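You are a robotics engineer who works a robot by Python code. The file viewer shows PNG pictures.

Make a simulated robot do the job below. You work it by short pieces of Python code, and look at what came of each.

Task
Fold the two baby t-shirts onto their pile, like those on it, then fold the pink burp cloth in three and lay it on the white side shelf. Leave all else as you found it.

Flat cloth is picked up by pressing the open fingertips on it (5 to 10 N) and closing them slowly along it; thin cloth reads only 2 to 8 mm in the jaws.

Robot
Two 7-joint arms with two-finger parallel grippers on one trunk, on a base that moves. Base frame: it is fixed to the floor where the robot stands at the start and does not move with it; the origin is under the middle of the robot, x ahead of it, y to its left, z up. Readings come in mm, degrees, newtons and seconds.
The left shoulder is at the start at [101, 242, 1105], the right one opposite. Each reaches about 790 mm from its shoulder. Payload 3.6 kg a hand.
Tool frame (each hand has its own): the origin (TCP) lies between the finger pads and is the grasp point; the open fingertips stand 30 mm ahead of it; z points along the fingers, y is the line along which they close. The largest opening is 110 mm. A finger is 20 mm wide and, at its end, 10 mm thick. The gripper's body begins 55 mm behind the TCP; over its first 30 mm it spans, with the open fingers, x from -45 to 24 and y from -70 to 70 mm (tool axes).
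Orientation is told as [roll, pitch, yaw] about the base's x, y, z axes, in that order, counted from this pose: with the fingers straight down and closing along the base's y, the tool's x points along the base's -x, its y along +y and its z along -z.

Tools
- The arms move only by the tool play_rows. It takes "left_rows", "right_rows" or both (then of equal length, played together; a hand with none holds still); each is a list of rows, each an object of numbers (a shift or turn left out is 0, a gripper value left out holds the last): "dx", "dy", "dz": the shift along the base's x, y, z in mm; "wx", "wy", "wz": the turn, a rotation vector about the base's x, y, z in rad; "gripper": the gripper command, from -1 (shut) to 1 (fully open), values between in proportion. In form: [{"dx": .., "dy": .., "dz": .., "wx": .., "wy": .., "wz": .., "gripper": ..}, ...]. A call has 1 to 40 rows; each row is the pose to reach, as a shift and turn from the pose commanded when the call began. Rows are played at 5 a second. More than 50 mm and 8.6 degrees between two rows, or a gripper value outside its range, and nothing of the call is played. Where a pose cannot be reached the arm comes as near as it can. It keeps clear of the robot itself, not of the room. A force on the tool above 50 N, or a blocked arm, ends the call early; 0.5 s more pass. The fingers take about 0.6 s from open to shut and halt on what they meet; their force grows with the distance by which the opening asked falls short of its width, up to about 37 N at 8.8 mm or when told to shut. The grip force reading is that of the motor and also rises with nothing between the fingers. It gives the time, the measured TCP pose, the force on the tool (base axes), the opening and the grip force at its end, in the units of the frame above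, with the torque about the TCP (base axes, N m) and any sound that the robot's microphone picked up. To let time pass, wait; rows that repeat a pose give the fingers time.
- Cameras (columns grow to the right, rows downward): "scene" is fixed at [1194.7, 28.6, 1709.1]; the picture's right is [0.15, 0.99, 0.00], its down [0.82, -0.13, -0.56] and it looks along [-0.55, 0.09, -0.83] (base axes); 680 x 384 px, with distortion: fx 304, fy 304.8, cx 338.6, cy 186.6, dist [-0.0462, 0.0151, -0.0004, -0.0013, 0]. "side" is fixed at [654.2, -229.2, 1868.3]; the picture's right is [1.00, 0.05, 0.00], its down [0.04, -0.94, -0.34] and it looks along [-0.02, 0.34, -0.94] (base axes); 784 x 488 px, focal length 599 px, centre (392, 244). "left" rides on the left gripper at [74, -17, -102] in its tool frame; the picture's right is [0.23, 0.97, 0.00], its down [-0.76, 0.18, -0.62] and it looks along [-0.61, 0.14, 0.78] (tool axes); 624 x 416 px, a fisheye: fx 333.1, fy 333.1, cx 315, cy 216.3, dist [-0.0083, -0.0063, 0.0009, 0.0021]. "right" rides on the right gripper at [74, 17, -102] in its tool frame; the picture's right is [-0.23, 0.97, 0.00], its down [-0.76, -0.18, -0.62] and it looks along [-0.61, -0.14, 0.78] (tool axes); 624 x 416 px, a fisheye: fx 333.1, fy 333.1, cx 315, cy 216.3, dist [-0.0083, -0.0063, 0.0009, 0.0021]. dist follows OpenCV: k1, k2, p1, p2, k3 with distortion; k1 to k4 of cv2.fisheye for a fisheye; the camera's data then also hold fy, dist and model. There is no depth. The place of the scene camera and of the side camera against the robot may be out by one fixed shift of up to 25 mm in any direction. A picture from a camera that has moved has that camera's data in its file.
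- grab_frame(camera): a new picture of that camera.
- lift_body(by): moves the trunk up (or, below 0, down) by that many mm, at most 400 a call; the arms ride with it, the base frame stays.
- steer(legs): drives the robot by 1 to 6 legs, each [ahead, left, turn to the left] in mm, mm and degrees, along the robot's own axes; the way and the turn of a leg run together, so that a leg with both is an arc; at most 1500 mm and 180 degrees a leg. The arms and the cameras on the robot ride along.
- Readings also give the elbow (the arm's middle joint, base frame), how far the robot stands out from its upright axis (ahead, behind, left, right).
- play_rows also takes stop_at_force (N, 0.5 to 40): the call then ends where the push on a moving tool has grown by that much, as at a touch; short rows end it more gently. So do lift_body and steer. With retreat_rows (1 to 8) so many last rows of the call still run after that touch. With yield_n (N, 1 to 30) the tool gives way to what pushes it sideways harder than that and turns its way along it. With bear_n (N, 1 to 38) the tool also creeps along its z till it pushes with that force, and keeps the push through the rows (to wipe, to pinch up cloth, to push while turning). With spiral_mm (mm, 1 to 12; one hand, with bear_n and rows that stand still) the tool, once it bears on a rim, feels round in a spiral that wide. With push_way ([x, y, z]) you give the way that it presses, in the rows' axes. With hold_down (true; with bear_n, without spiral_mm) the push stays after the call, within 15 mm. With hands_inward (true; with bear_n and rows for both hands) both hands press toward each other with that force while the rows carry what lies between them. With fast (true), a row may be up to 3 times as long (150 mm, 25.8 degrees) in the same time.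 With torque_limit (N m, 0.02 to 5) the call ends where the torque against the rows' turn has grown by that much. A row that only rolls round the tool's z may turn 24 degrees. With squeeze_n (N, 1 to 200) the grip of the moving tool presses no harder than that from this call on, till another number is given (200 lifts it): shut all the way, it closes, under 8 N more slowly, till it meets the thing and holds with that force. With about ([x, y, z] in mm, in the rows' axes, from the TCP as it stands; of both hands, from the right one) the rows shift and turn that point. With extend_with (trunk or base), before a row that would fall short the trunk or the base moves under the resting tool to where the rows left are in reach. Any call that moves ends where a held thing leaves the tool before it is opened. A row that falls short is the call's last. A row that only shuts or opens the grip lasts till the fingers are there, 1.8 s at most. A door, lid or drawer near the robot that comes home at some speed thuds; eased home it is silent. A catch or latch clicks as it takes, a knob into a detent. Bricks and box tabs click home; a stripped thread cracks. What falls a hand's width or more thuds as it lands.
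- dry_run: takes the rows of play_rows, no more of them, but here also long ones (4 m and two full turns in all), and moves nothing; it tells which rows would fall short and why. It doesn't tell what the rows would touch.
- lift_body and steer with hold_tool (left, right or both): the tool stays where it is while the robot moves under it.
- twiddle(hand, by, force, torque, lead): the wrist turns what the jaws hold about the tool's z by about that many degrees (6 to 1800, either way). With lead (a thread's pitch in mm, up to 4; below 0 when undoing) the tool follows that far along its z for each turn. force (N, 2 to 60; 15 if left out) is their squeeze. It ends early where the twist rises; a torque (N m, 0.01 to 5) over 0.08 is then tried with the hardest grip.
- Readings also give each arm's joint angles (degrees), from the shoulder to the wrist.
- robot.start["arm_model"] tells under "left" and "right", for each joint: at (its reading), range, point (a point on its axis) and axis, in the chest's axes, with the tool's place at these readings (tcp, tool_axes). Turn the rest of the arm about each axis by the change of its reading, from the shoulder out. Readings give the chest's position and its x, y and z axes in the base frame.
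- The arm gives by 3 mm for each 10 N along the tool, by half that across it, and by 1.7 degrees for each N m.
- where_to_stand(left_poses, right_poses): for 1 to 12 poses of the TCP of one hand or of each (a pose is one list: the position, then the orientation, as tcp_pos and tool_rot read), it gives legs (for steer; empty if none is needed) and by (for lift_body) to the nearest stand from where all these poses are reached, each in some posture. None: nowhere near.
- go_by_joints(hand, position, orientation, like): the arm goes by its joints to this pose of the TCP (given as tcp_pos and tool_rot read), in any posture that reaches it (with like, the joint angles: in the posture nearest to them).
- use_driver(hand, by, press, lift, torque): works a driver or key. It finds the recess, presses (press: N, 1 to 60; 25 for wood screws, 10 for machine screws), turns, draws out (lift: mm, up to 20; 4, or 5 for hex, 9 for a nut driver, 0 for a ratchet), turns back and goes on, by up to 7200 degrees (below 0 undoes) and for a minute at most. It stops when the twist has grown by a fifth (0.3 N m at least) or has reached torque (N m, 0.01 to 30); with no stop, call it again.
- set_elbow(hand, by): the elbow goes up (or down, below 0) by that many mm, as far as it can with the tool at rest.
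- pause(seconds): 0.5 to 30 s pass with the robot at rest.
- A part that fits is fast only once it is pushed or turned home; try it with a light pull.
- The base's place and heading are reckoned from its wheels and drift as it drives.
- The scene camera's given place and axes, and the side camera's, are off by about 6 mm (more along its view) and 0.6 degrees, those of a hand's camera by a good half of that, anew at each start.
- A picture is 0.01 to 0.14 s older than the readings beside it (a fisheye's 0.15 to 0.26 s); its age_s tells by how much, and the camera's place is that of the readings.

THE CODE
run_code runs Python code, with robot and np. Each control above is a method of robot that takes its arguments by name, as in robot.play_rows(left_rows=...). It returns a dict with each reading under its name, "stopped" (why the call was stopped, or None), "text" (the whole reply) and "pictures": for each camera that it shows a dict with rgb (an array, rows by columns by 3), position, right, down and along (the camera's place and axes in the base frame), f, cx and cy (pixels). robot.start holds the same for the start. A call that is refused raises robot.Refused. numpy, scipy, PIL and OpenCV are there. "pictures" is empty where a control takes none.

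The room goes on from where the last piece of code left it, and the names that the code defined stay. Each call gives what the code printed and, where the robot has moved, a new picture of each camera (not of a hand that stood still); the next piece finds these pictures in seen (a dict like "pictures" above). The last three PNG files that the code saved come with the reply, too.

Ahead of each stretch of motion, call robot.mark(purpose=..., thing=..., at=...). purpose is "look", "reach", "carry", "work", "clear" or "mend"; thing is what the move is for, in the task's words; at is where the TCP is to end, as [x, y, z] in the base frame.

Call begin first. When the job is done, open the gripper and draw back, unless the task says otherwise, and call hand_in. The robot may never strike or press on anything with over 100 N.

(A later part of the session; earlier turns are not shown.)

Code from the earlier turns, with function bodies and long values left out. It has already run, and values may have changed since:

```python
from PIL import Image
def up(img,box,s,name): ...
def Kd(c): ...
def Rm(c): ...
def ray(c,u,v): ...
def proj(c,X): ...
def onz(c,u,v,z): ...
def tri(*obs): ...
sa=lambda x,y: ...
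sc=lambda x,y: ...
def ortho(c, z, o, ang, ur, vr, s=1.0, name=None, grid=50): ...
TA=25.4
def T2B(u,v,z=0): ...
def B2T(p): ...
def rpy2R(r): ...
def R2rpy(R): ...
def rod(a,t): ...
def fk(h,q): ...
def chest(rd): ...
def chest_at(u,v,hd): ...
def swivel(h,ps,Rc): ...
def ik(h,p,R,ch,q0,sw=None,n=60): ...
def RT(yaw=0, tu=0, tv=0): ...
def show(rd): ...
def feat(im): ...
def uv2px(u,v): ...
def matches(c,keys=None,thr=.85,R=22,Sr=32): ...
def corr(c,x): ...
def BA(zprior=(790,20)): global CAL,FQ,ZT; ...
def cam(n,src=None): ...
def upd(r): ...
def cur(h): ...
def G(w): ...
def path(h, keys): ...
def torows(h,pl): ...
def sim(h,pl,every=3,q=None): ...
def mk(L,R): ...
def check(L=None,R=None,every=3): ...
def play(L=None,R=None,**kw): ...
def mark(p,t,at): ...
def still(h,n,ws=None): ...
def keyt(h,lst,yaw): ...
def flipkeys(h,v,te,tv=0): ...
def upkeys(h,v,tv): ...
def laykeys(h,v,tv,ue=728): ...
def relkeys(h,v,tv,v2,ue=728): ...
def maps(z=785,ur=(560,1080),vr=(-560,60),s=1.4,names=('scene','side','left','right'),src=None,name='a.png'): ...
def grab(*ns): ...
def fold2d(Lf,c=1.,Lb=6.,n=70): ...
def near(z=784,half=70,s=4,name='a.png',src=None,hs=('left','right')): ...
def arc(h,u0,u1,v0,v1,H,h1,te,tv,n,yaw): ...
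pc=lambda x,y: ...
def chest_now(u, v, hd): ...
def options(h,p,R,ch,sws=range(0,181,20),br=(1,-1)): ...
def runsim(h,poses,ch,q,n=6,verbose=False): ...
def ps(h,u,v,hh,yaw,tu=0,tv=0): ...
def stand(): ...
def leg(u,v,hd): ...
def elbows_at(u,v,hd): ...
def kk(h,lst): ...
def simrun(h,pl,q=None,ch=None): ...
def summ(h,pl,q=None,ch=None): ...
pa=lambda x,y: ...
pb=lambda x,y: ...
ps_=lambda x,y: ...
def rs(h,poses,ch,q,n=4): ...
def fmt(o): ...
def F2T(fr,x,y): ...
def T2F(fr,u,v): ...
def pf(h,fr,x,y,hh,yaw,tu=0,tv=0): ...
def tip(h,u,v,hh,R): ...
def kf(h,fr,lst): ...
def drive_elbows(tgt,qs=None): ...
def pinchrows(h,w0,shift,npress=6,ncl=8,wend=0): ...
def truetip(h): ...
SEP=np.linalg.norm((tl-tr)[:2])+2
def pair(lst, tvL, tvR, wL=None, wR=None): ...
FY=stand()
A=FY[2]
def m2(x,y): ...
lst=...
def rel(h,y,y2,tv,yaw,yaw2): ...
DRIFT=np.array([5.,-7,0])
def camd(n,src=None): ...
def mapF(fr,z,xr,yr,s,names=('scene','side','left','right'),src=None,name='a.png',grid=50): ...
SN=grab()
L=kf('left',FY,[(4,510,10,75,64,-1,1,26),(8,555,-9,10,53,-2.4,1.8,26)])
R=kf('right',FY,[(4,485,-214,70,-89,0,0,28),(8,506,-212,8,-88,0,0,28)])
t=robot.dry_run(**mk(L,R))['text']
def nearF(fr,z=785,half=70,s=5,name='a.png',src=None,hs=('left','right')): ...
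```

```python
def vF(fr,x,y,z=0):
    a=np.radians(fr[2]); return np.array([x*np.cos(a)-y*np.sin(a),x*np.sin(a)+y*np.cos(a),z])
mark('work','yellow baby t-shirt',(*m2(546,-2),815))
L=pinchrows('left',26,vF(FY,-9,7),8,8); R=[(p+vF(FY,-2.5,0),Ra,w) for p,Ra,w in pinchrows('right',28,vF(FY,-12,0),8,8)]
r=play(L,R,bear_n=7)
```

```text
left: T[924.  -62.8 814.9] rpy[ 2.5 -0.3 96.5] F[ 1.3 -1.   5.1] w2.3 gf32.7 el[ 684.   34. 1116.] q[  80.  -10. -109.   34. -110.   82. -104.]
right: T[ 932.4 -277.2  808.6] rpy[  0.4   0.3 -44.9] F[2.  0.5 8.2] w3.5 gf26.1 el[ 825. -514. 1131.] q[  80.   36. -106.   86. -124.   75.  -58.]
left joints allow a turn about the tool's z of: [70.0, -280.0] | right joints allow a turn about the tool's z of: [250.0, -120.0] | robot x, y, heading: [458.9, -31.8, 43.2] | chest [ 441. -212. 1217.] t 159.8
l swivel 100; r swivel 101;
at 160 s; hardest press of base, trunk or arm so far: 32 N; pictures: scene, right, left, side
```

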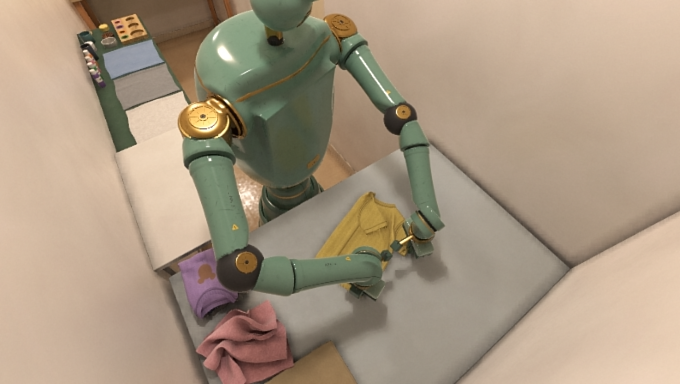

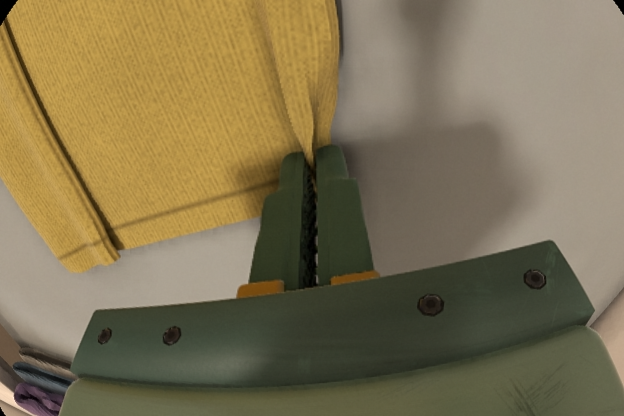

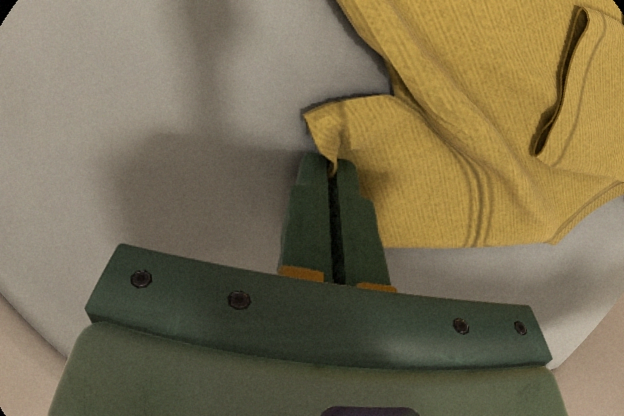

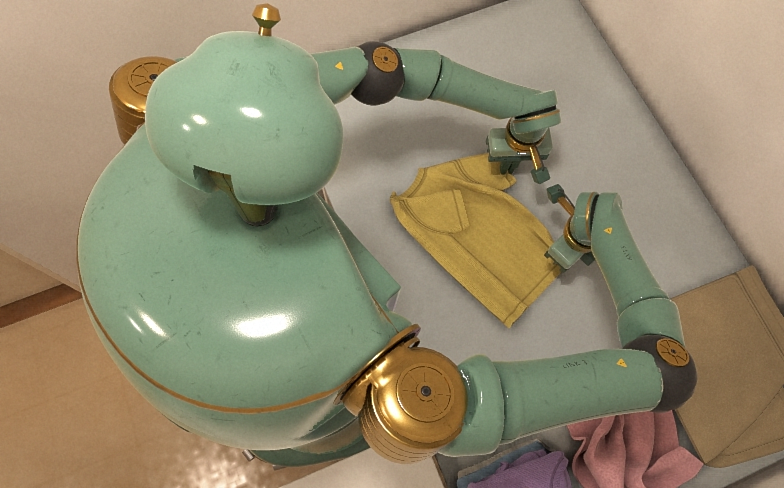

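```python
print(T2F(FY,*truetip('left')[:2]),T2F(FY,*truetip('right')[:2]))
n=16; kl=[(2,552,2,8,53,0,0,None),(4,558,3,16,53,2,0,None)]; kr=[(2,493,-212,3,-88,0,0,None),(4,493,-212,6,-88,0,0,None)]
for i in range(2,n+1):
    f=i/n; f=.5*f+.5*(1-np.cos(np.pi*f))/2; th=np.pi*f
    kl.append((i+3,457+101*np.cos(th),3-2*f,66*np.sin(th)+12+10*f,53+72*f,2+6*f,0,None))
    kr.append((i+3,469+24*np.cos(th),-212-3*f,20*np.sin(th)+4+11*f,-88,18*f,0,None))
L=kf('left',FY,kl); R=kf('right',FY,kr); summ('left',L); summ('right',R); sim('left',L,0)
t=robot.dry_run(**mk(L,R))['text']; print(t); assert t.startswith('every')
mark('work','yellow baby t-shirt',L[-1][0])
r=play(L,R)
SN=grab(); mapF(FY,795,(270,520),(-290,160),2,src=SN)
```

```text
(np.float64(546.1083631821883), np.float64(-3.3505377844788313)) (np.float64(492.5407555240524), np.float64(-211.38293394237743))
left err 0 elbow v 47.0 152.0 zmin 1111.0 margins [79. 15. 38. 36. 15. 72. 70.] end [  79.   11. -109.  107. -149.   92.   21.] sw 90
right err 0 elbow v -573.0 -512.0 zmin 1132.0 margins [ 87.  59.  37.  31.   8.  88. 113.] end [  79.   48. -110.  113. -156.   73.  -30.] sw 100
left max step 26 mm 5.9 deg
every row is in reach
left: T[ 734.9 -115.9  834.7] rpy[ -6.3   4.6 167.7] F[ 0.1 -0.  -0.2] w2.3 gf32.3 el[ 655.  148. 1110.] q[  79.   12. -109.  107. -149.   91.   22.]
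right: T[ 878.3 -298.5  818.6] rpy[ 17.5  -0.8 -44.8] F[-0.  -0.3  0.3] w3.5 gf26.1 el[ 803. -573. 1131.] q[  78.   48. -110.  113. -156.   73.  -30.]
left joints allow a turn about the tool's z of: [230.0, -160.0] | right joints allow a turn about the tool's z of: [210.0, -170.0] | robot x, y, heading: [458.9, -31.9, 43.2] | chest [ 442. -212. 1217.] t 164.0
l swivel 90; r swivel 100;
at 164 s; hardest press of base, trunk or arm so far: 32 N; pictures: scene, right, left, side, a.png
```

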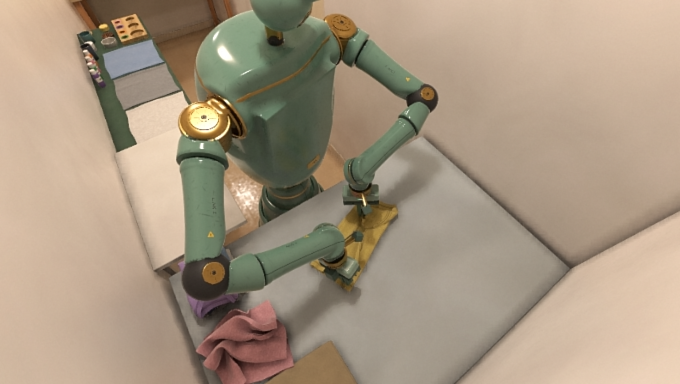

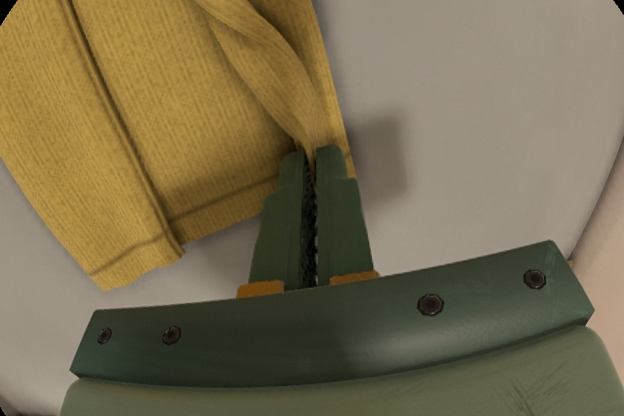

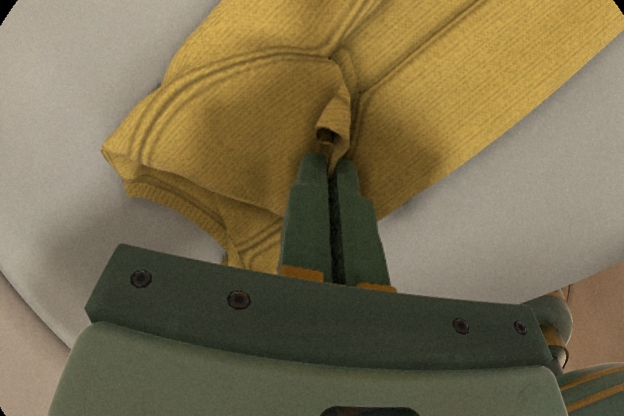

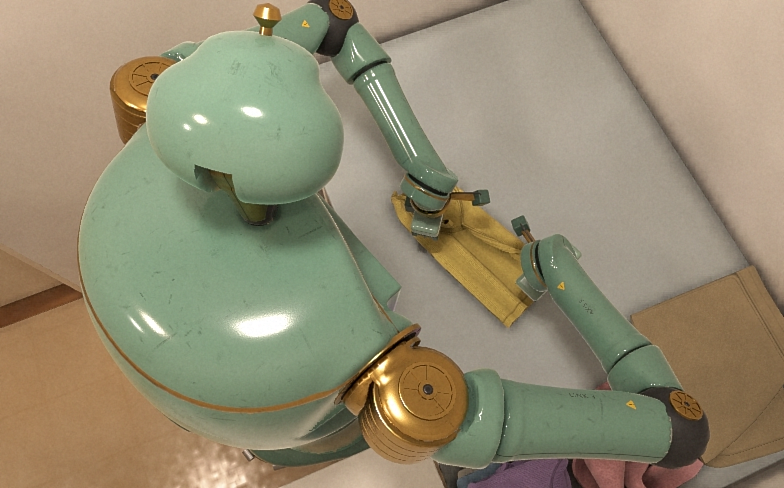

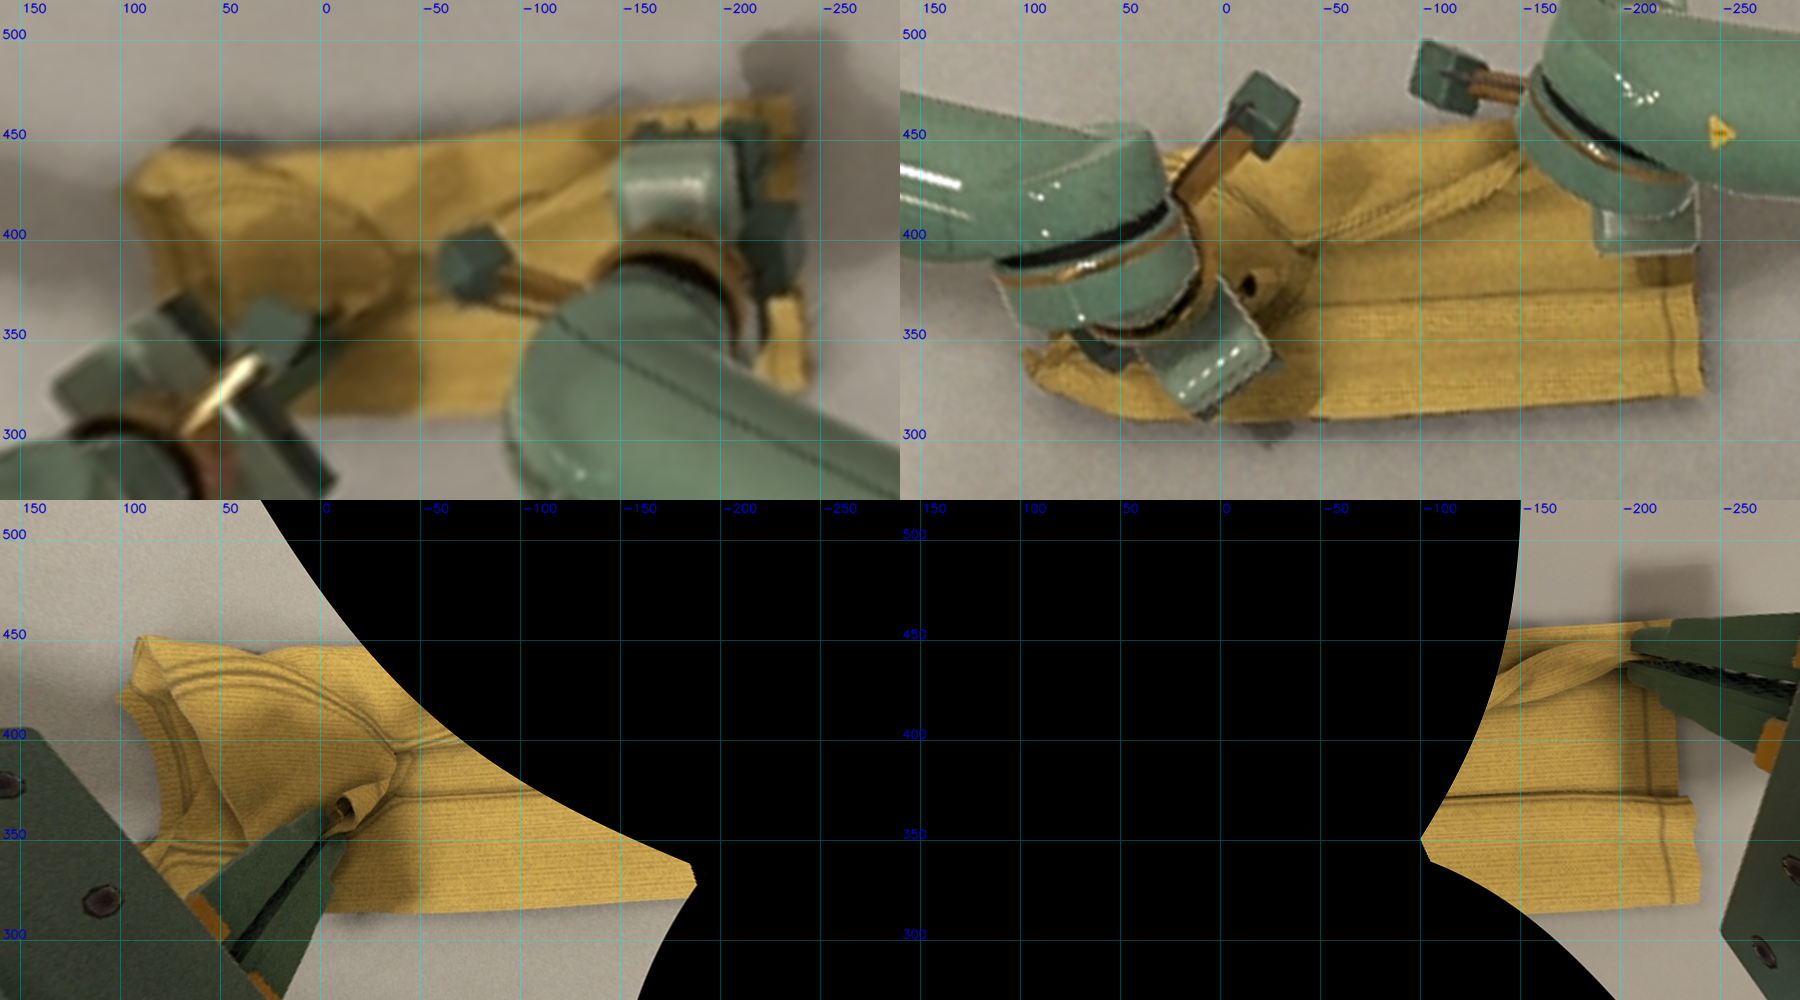

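```python
mark('work','yellow baby t-shirt',(*m2(398,-215),825))
L=kf('left',FY,[(1,354,0,21,125,8,0,4),(3,348,-4,20,125,7,0,16),(8,320,-25,20,125,4,0,16),(10,316,-27,45,122,2,0,18),(15,420,60,190,105,4,0,28),(22,550,165,320,90,15,0,28)])
R=kf('right',FY,[(1,443,-215,14,-88,18,0,4),(3,437,-215,13,-88,17,0,16),(8,396,-215,12,-88,9,0,16),(10,388,-216,35,-90,5,0,18),(15,390,-225,95,-125,0,0,28),(22,392,-225,75,-177,0,2,28)])
summ('left',L); summ('right',R); sim('left',L,0); sim('right',R,0); assert simrun('left',L)[2][:,1].max()<246
t=robot.dry_run(**mk(L,R))['text']; print(t); assert t.startswith('every')
r=play(L[:10],R[:10])
mark('reach','yellow baby t-shirt',(*m2(392,-220),812))
r=play(L[10:],R[10:])
SN=grab(); mapF(FY,792,(270,520),(-290,160),2,src=SN)
```

```text
left err 0 elbow v 121.0 249.0 zmin 1101.0 margins [ 52.  30.  38.  31.  15.  64. 111.] end [ 118.   35. -101.   95. -116.   99.  -61.] sw 101
right err 0 elbow v -602.0 -574.0 zmin 1132.0 margins [ 85.  71.  36.  23.   7.  70. 136.] end [  75.   54.  -91.  118. -138.   93.   35.] sw 90
left max step 48 mm 3.4 deg
right max step 16 mm 7.4 deg
Traceback (most recent call last):
  File "code71", line 5, in <module>
    summ('left',L); summ('right',R); sim('left',L,0); sim('right',R,0); assert simrun('left',L)[2][:,1].max()<246
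                                                                               ^^^^^^^^^^^^^^^^^^^^^^^^^^^^^^^^^^
AssertionError
at 164 s; hardest press of base, trunk or arm so far: 32 N; pictures: none, as the robot has not moved
```

```python
L=kf('left',FY,[(1,354,0,21,125,8,0,4),(3,348,-4,20,125,7,0,16),(8,320,-25,20,125,4,0,16),(10,316,-27,45,122,2,0,18),(15,425,35,180,105,2,0,28),(22,565,125,315,90,6,0,28)])
summ('left',L); sim('left',L,0); assert simrun('left',L)[2][:,1].max()<246
t=robot.dry_run(**mk(L,R))['text']; print(t); assert t.startswith('every')
r=play(L[:10],R[:10])
mark('reach','yellow baby t-shirt',(*m2(392,-220),812))
r=play(L[10:],R[10:])
SN=grab(); mapF(FY,792,(270,520),(-290,160),2,src=SN)
```

```text
left err 0 elbow v 121.0 206.0 zmin 1101.0 margins [ 54.  30.  38.  34.  15.  59. 102.] end [ 116.   23. -101.   77. -110.  105.  -70.] sw 103
left max step 45 mm 3.4 deg
every row is in reach
left: T[ 710.3 -154.1  860.5] rpy[ -1.5   1.1 165.2] F[ 0.1  0.2 -0.2] w18.6 gf0.2 el[ 666.  125. 1112.] q[  79.    7. -105.  108. -143.   96.   19.]
right: T[ 832.4 -314.2  842.6] rpy[  5.1   0.2 -47.1] F[-0.3 -0.3 -0.1] w18.6 gf0.0 el[ 801. -585. 1147.] q[  82.   51. -109.  119. -143.   80.  -36.]
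left joints allow a turn about the tool's z of: [220.0, -170.0] | right joints allow a turn about the tool's z of: [230.0, -160.0] | robot x, y, heading: [458.9, -31.9, 43.2] | chest [ 442. -212. 1216.] t 166.6
l swivel 86; r swivel 99; 
left: T[ 898.5   65.3 1130.7] rpy[ -6.2   0.3 133.4] F[ 0.3  0.1 -0.2] w28.8 gf0.0 el[ 627.  204. 1307.] q[ 116.   23. -101.   78. -110.  105.  -70.]
right: T[ 842.6 -319.2  884. ] rpy[  -1.9    0.  -133.8] F[-0.  -0.1  0.2] w28.5 gf0.1 el[ 788. -602. 1136.] q[  75.   54.  -91.  118. -138.   93.   35.]
left joints allow a turn about the tool's z of: [100.0, -260.0] | right joints allow a turn about the tool's z of: [160.0, -230.0] | robot x, y, heading: [458.9, -31.9, 43.2] | chest [ 442. -212. 1216.] t 169.4
l swivel 103; r swivel 90;
at 169 s; hardest press of base, trunk or arm so far: 32 N; pictures: scene, right, left, side, a.png
```

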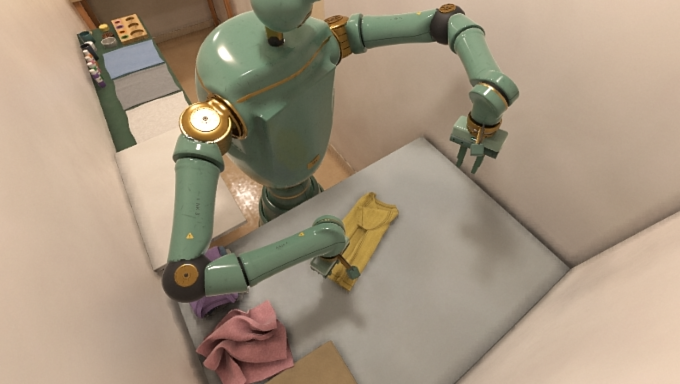

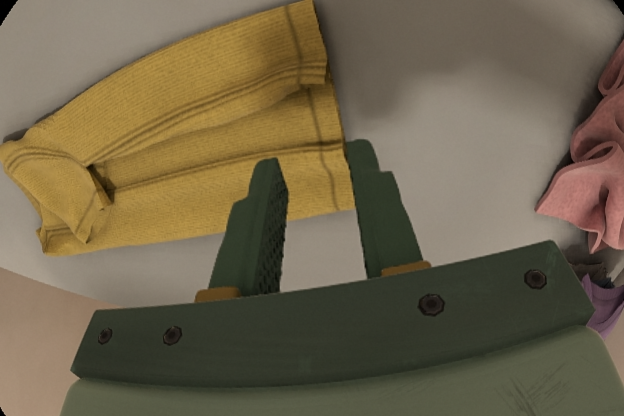

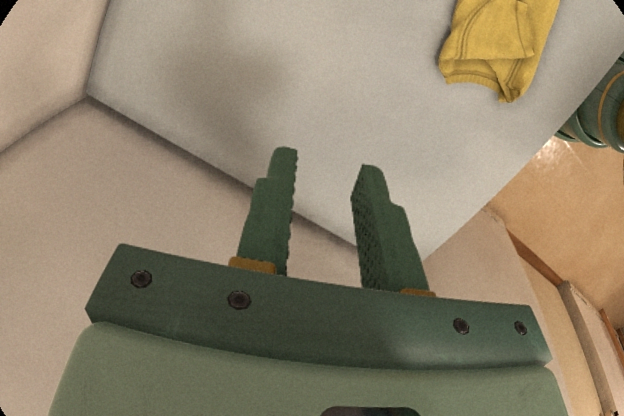

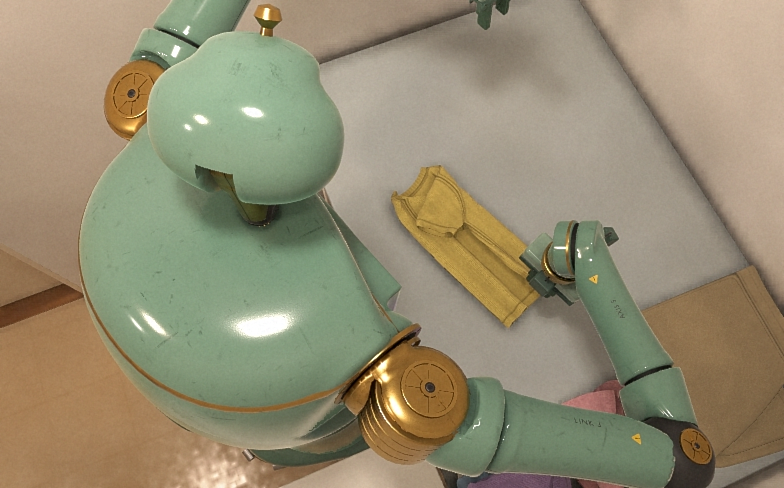

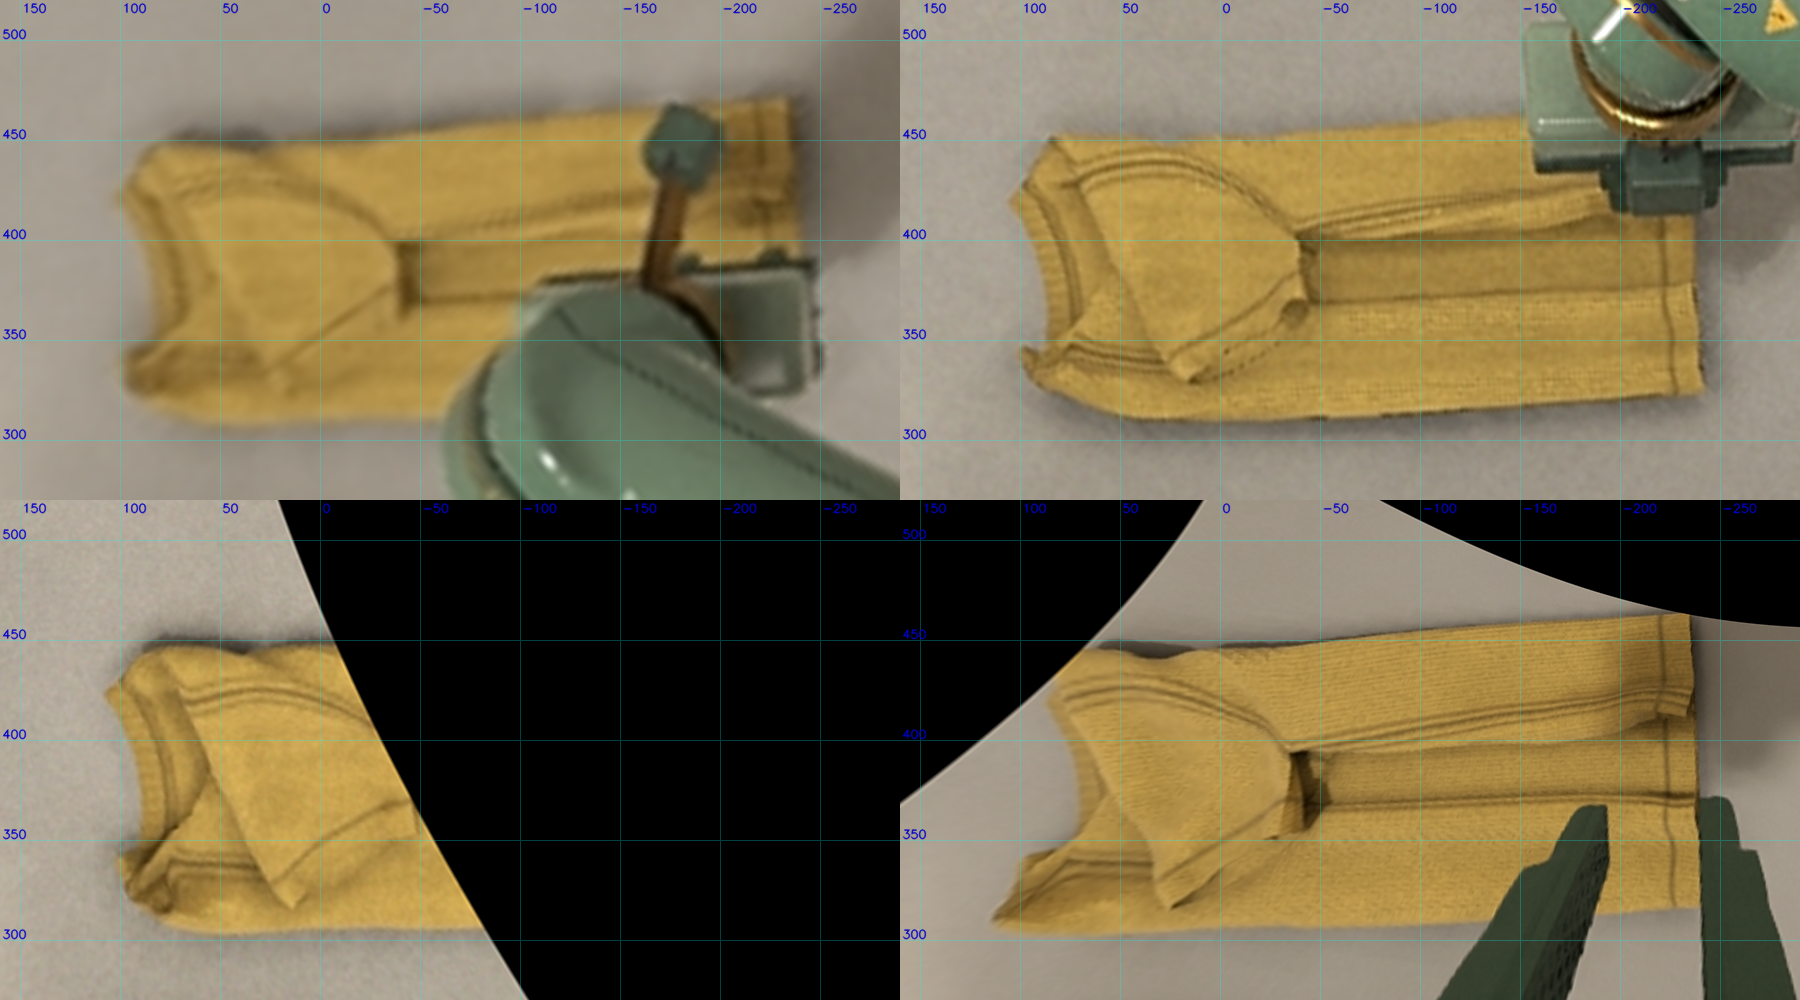

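```python
up(SN['left']['rgb'],(425,0,565,115),8,'a.png'); up(SN['side']['rgb'],(380,155,480,250),9,'b.png'); up(SN['right']['rgb'],(0,110,140,270),6,'c.png')
```

```text
at 169 s; hardest press of base, trunk or arm so far: 32 N; pictures: a.png, b.png, c.png
```

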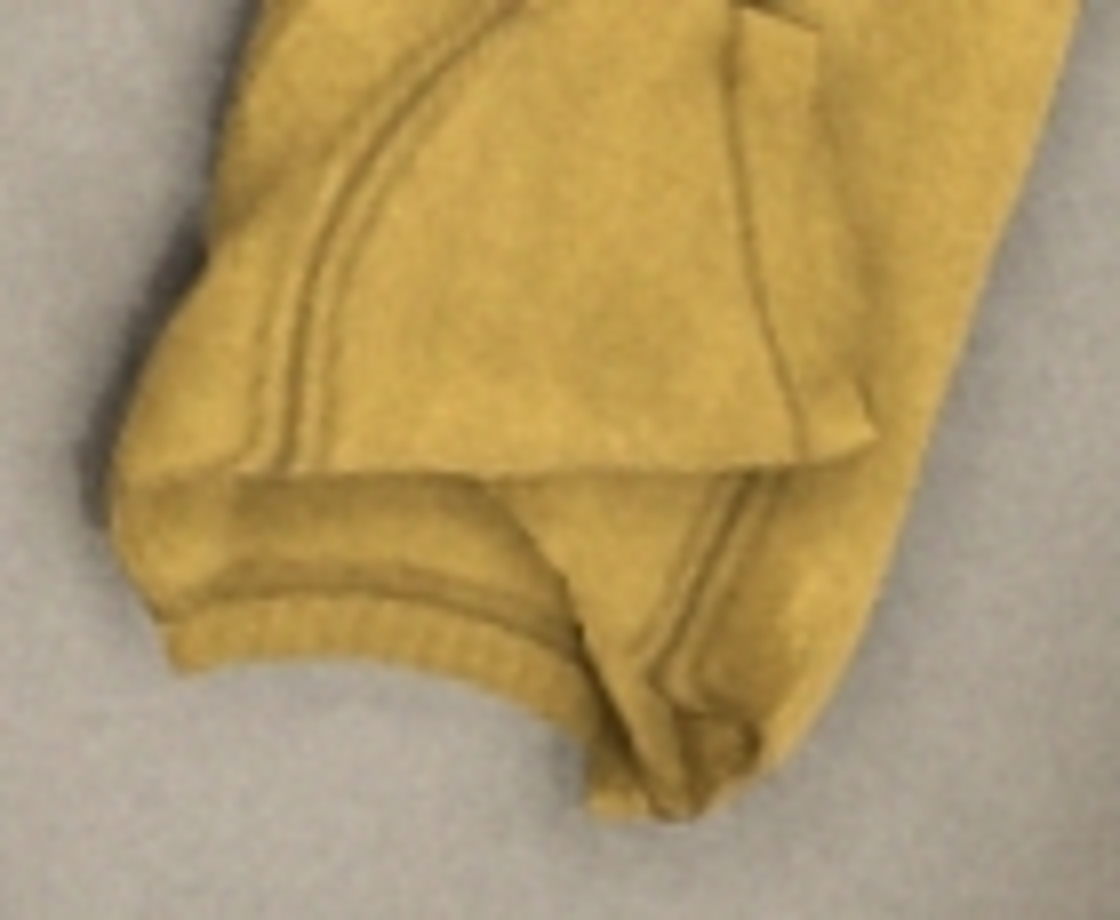

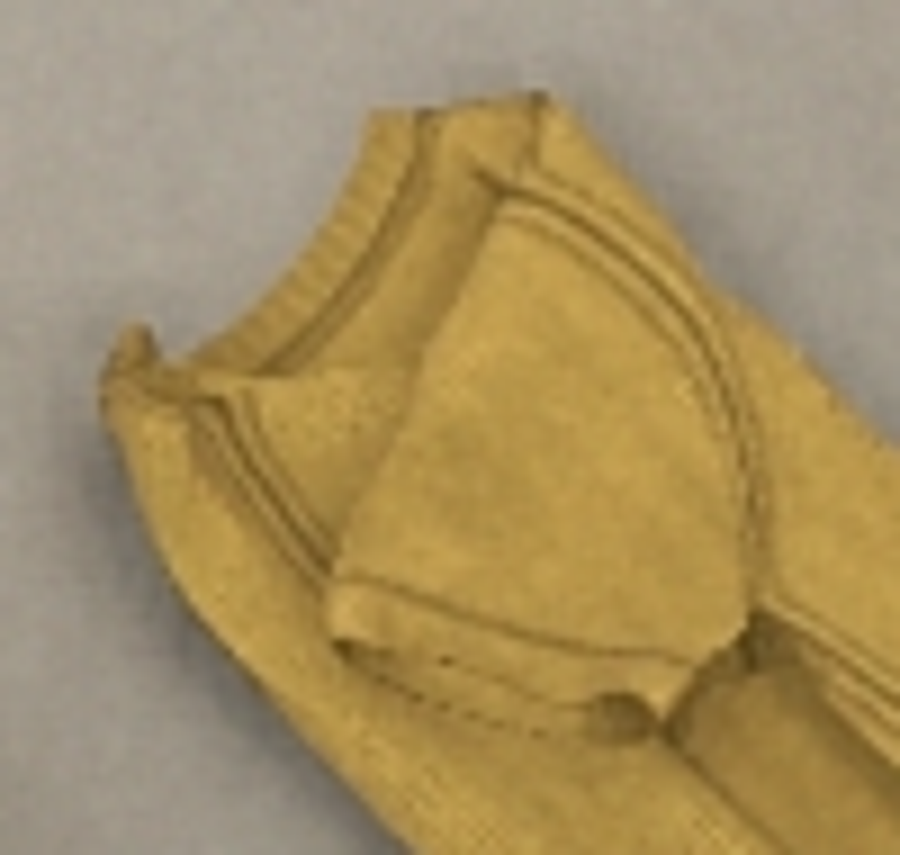

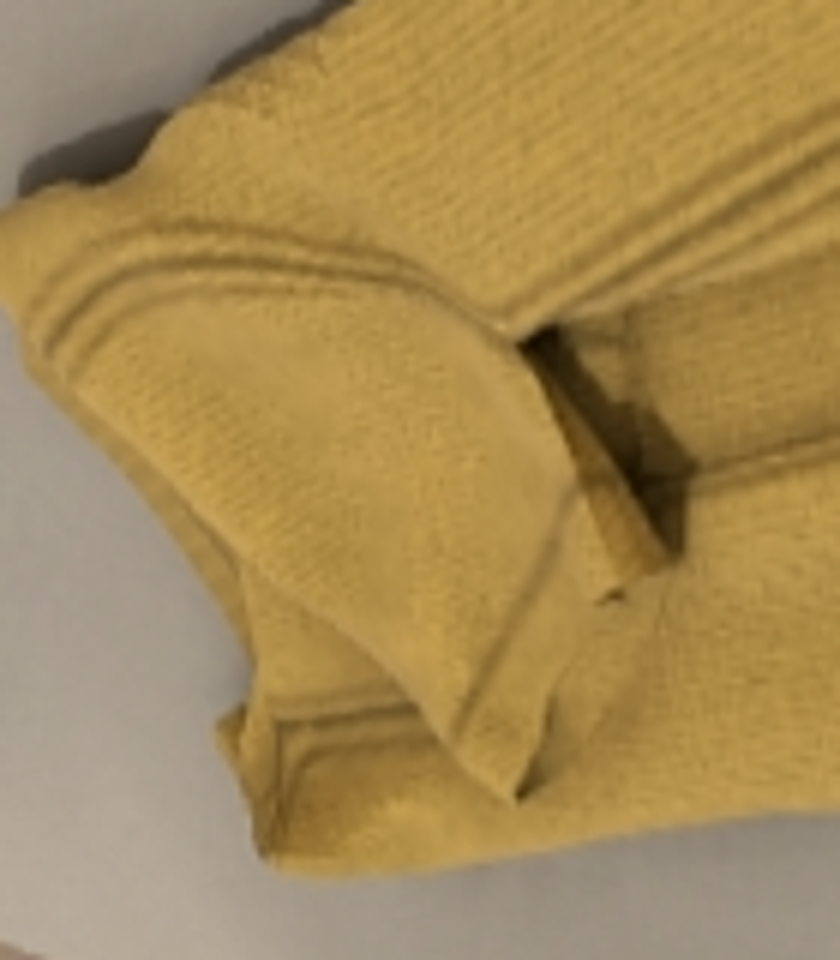

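```python
R=kf('right',FY,[(5,392,-228,7,-178,0,2.5,28)]); summ('right',R); r=play(None,R)
nearF(FY,src=grab('right'),hs=('right',))
```

```text
right err 0 elbow v -601.0 -595.0 zmin 1104.0 margins [ 96.  74.  54.  27.  23.  73. 135.] end [  67.   51.  -93.  111. -141.   84.   37.] sw 91
left: T[ 898.7   65.  1130. ] rpy[ -6.3   0.2 133.4] F[-0.1  0.  -0.1] w28.8 gf0.1 el[ 627.  204. 1307.] q[ 116.   23. -101.   78. -110.  105.  -70.]
right: T[ 843.2 -322.2  815.8] rpy[  -2.5   -0.1 -134.7] F[-0.1 -0.3  0. ] w28.5 gf0.0 el[ 781. -594. 1103.] q[  67.   52.  -92.  111. -141.   84.   37.]
right joints allow a turn about the tool's z of: [160.0, -230.0] | robot x, y, heading: [458.9, -31.9, 43.2] | chest [ 442. -212. 1216.] t 170.7
l swivel 103; r swivel 91;
at 171 s; hardest press of base, trunk or arm so far: 32 N; pictures: scene, right, side, a.png
```

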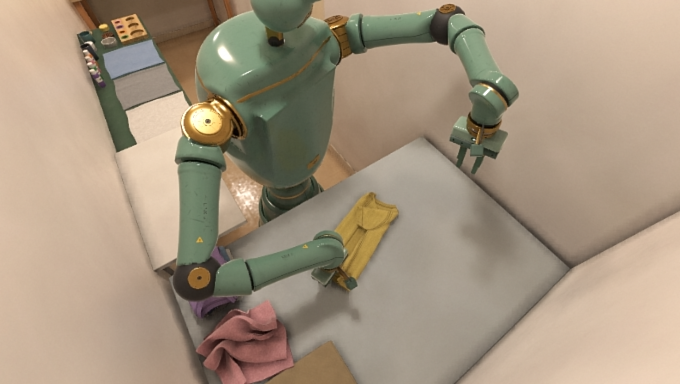

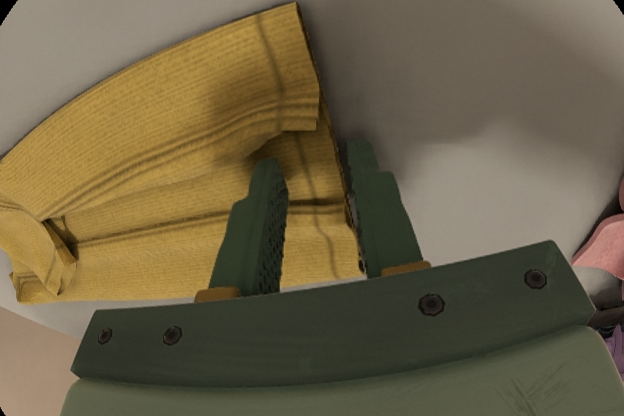

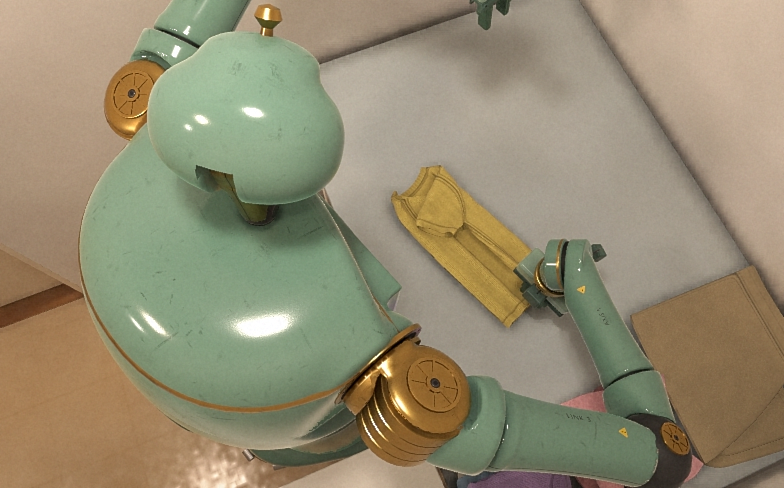

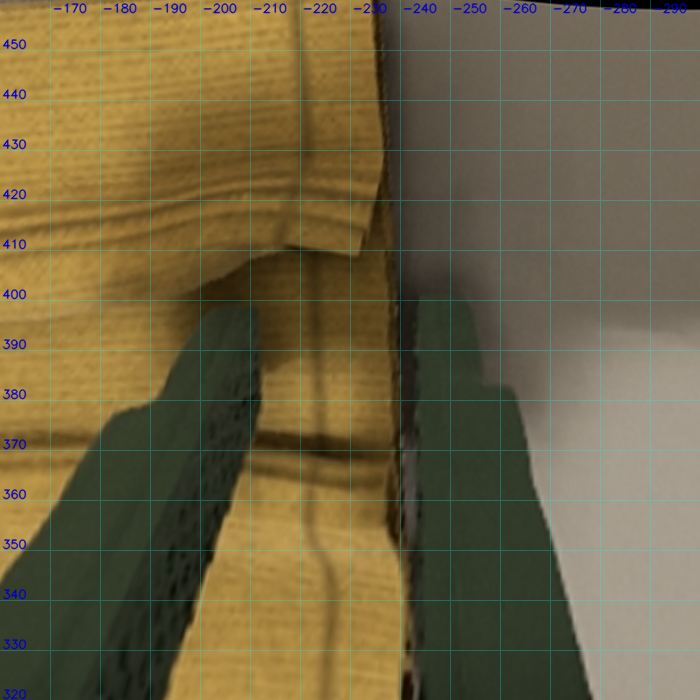

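```python
mark('work','yellow baby t-shirt',(*m2(392,-216),809))
r=play(None,pinchrows('right',28,vF(FY,0,12),7,8),bear_n=7)
HF=kf('right',FY,[(3,392,-212,28,-178,0,0,None),(7,391,-186,62,-178,0,-5,None),(12,388,-115,82,-178,0,-12,None),(18,384,-15,76,-178,0,-18,None),(24,380,60,42,-178,0,-22,None)])
summ('right',HF); print(robot.dry_run(**mk(None,HF))['text'])
```

```text
left: T[ 898.3   64.9 1130.2] rpy[ -6.3   0.2 133.4] F[ 0.  -0.1 -0.1] w28.8 gf0.0 el[ 627.  204. 1307.] q[ 116.   23. -101.   78. -110.  105.  -70.]
right: T[ 840.  -310.7  808.4] rpy[  -2.8    0.1 -134.8] F[ 0.4 -2.   6.7] w3.5 gf32.5 el[ 783. -585. 1096.] q[  66.   49.  -92.  110. -142.   84.   38.]
right joints allow a turn about the tool's z of: [150.0, -240.0] | robot x, y, heading: [458.9, -31.9, 43.2] | chest [ 442. -212. 1216.] t 174.0
l swivel 103; r swivel 90; 
right err 0 elbow v -585.0 -246.0 zmin 1101.0 margins [ 88.   7.  42.  29.  17.  44. 123.] end [  77.  -16. -105.   66. -146.  119.   44.] sw 87
every row is in reach
at 174 s; hardest press of base, trunk or arm so far: 32 N; pictures: scene, right, side
```

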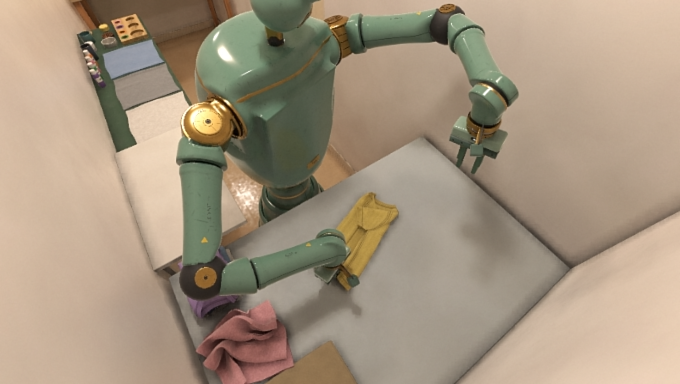

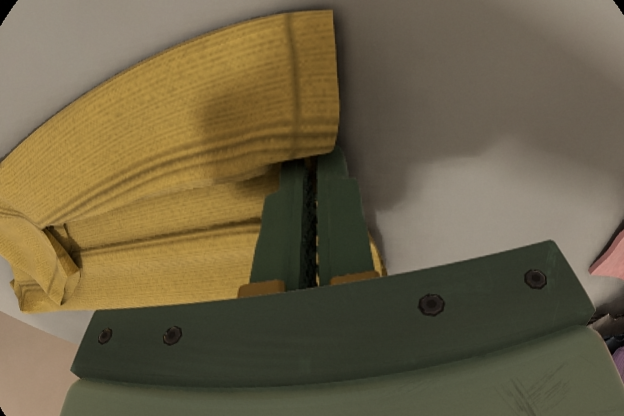

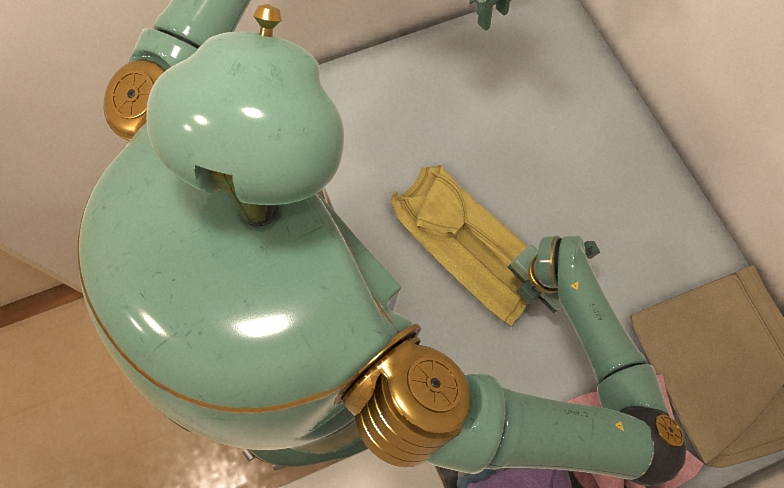

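```python
mark('work','yellow baby t-shirt',HF[-1][0])
r=play(None,HF[:13])
SN=grab('scene','side','right'); up(SN['scene']['rgb'],(305,180,415,290),8,'a.png'); up(SN['side']['rgb'],(380,155,560,330),5,'b.png')
```

```text
left: T[ 898.5   65.  1130.1] rpy[ -6.3   0.2 133.4] F[ 0.   0.  -0.2] w28.8 gf0.1 el[ 627.  204. 1307.] q[ 116.   23. -101.   78. -110.  105.  -70.]
right: T[ 796.5 -193.2  886.6] rpy[  13.1   -0.3 -134.8] F[ 0.2 -0.5  0.1] w3.2 gf32.2 el[ 836. -431. 1129.] q[  82.   21.  -99.  107. -147.  115.   49.]
right joints allow a turn about the tool's z of: [130.0, -240.0] | robot x, y, heading: [458.9, -31.9, 43.2] | chest [ 442. -212. 1216.] t 177.1
l swivel 103; r swivel 88;
at 178 s; hardest press of base, trunk or arm so far: 32 N; pictures: scene, right, side, a.png, b.png
```

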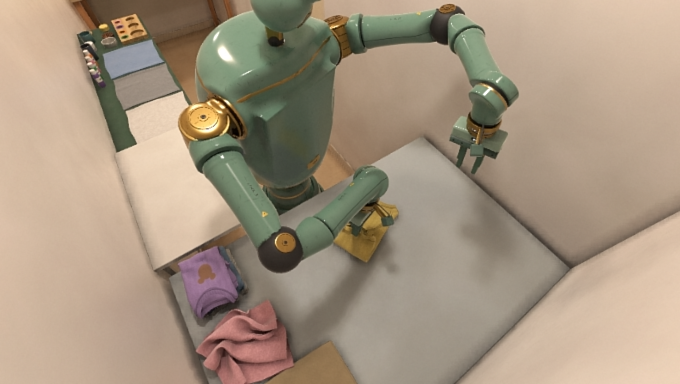

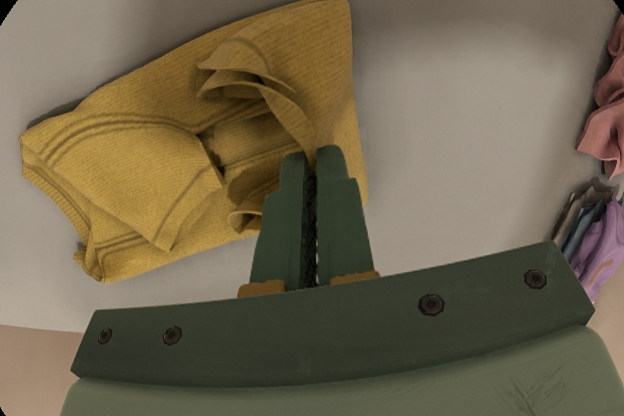

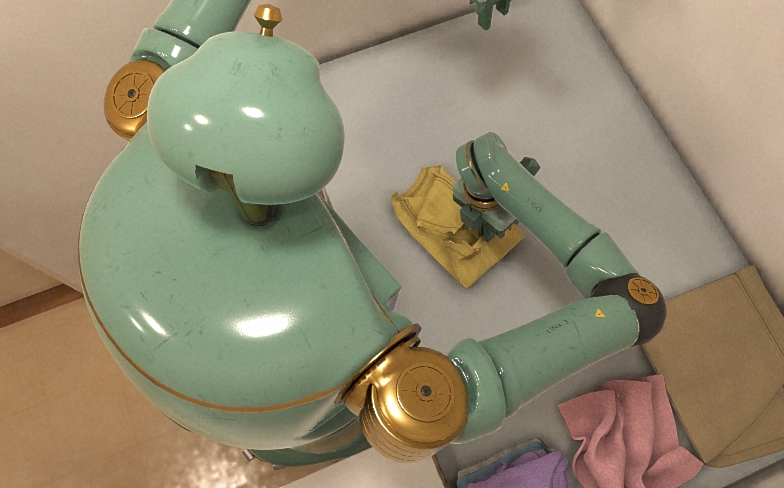

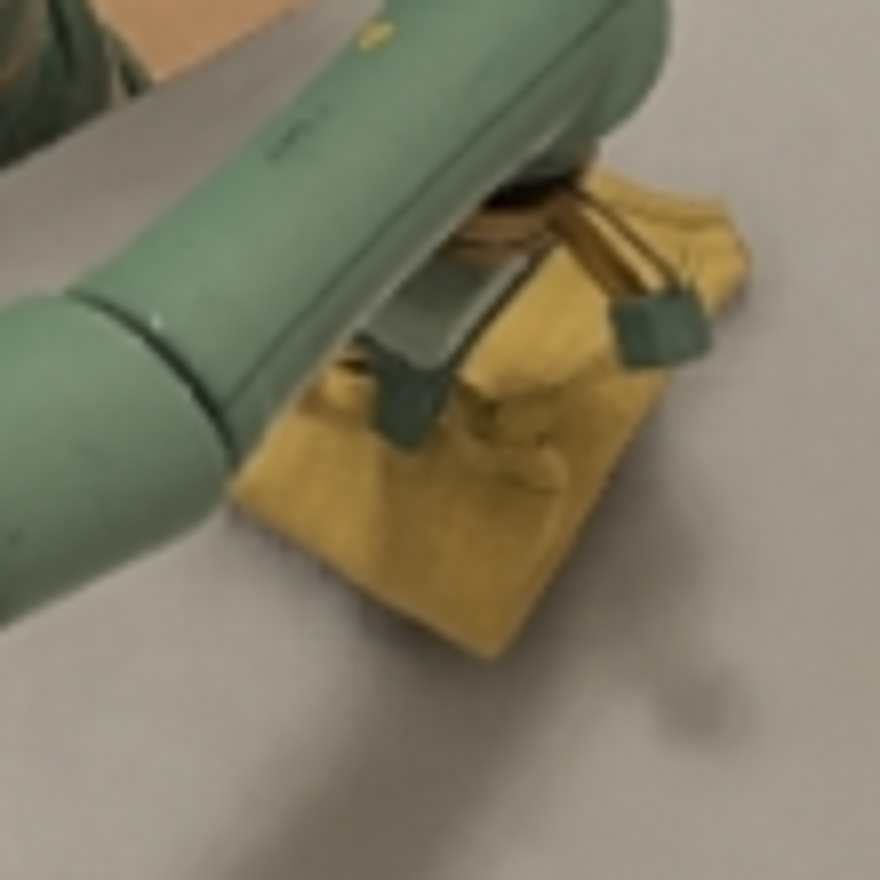

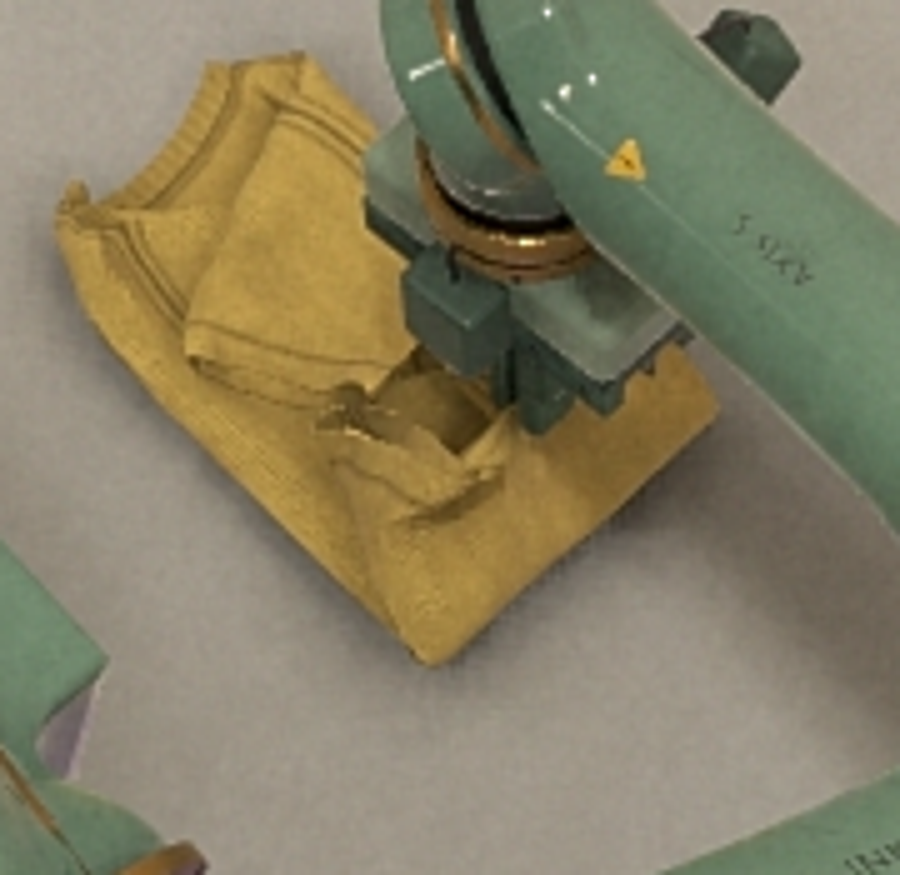

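```python
R=kf('right',FY,[(4,385,-30,88,-178,0,-17,None),(8,381,38,82,-178,0,-21,None),(10,380,52,66,-178,0,-22,None),(13,380,60,40,-178,0,-22,None)])
summ('right',R); r=play(None,R)
SN=grab(); up(SN['right']['rgb'],(130,0,520,300),3,'b.png'); mapF(FY,805,(280,490),(-110,140),2.4,src=SN,names=('scene','side','left'))
```

```text
right err 0 elbow v -411.0 -246.0 zmin 1107.0 margins [ 87.   7.  42.  39.  17.  42. 123.] end [  77.  -16. -105.   66. -146.  119.   45.] sw 87
left: T[ 898.5   65.2 1130. ] rpy[ -6.3   0.2 133.4] F[ 0.   0.  -0.2] w28.8 gf0.0 el[ 627.  204. 1307.] q[ 116.   23. -101.   78. -110.  105.  -70.]
right: T[740.2 -39.4 845.5] rpy[  22.    -0.9 -134.8] F[-0.3 -0.9  0.1] w3.2 gf31.9 el[ 760. -242. 1116.] q[  79.  -16. -108.   66. -141.  115.   47.]
right joints allow a turn about the tool's z of: [130.0, -230.0] | robot x, y, heading: [458.9, -31.9, 43.2] | chest [ 442. -211. 1217.] t 180.7
l swivel 103; r swivel 91;
at 181 s; hardest press of base, trunk or arm so far: 32 N; pictures: scene, right, side, b.png, a.png
```

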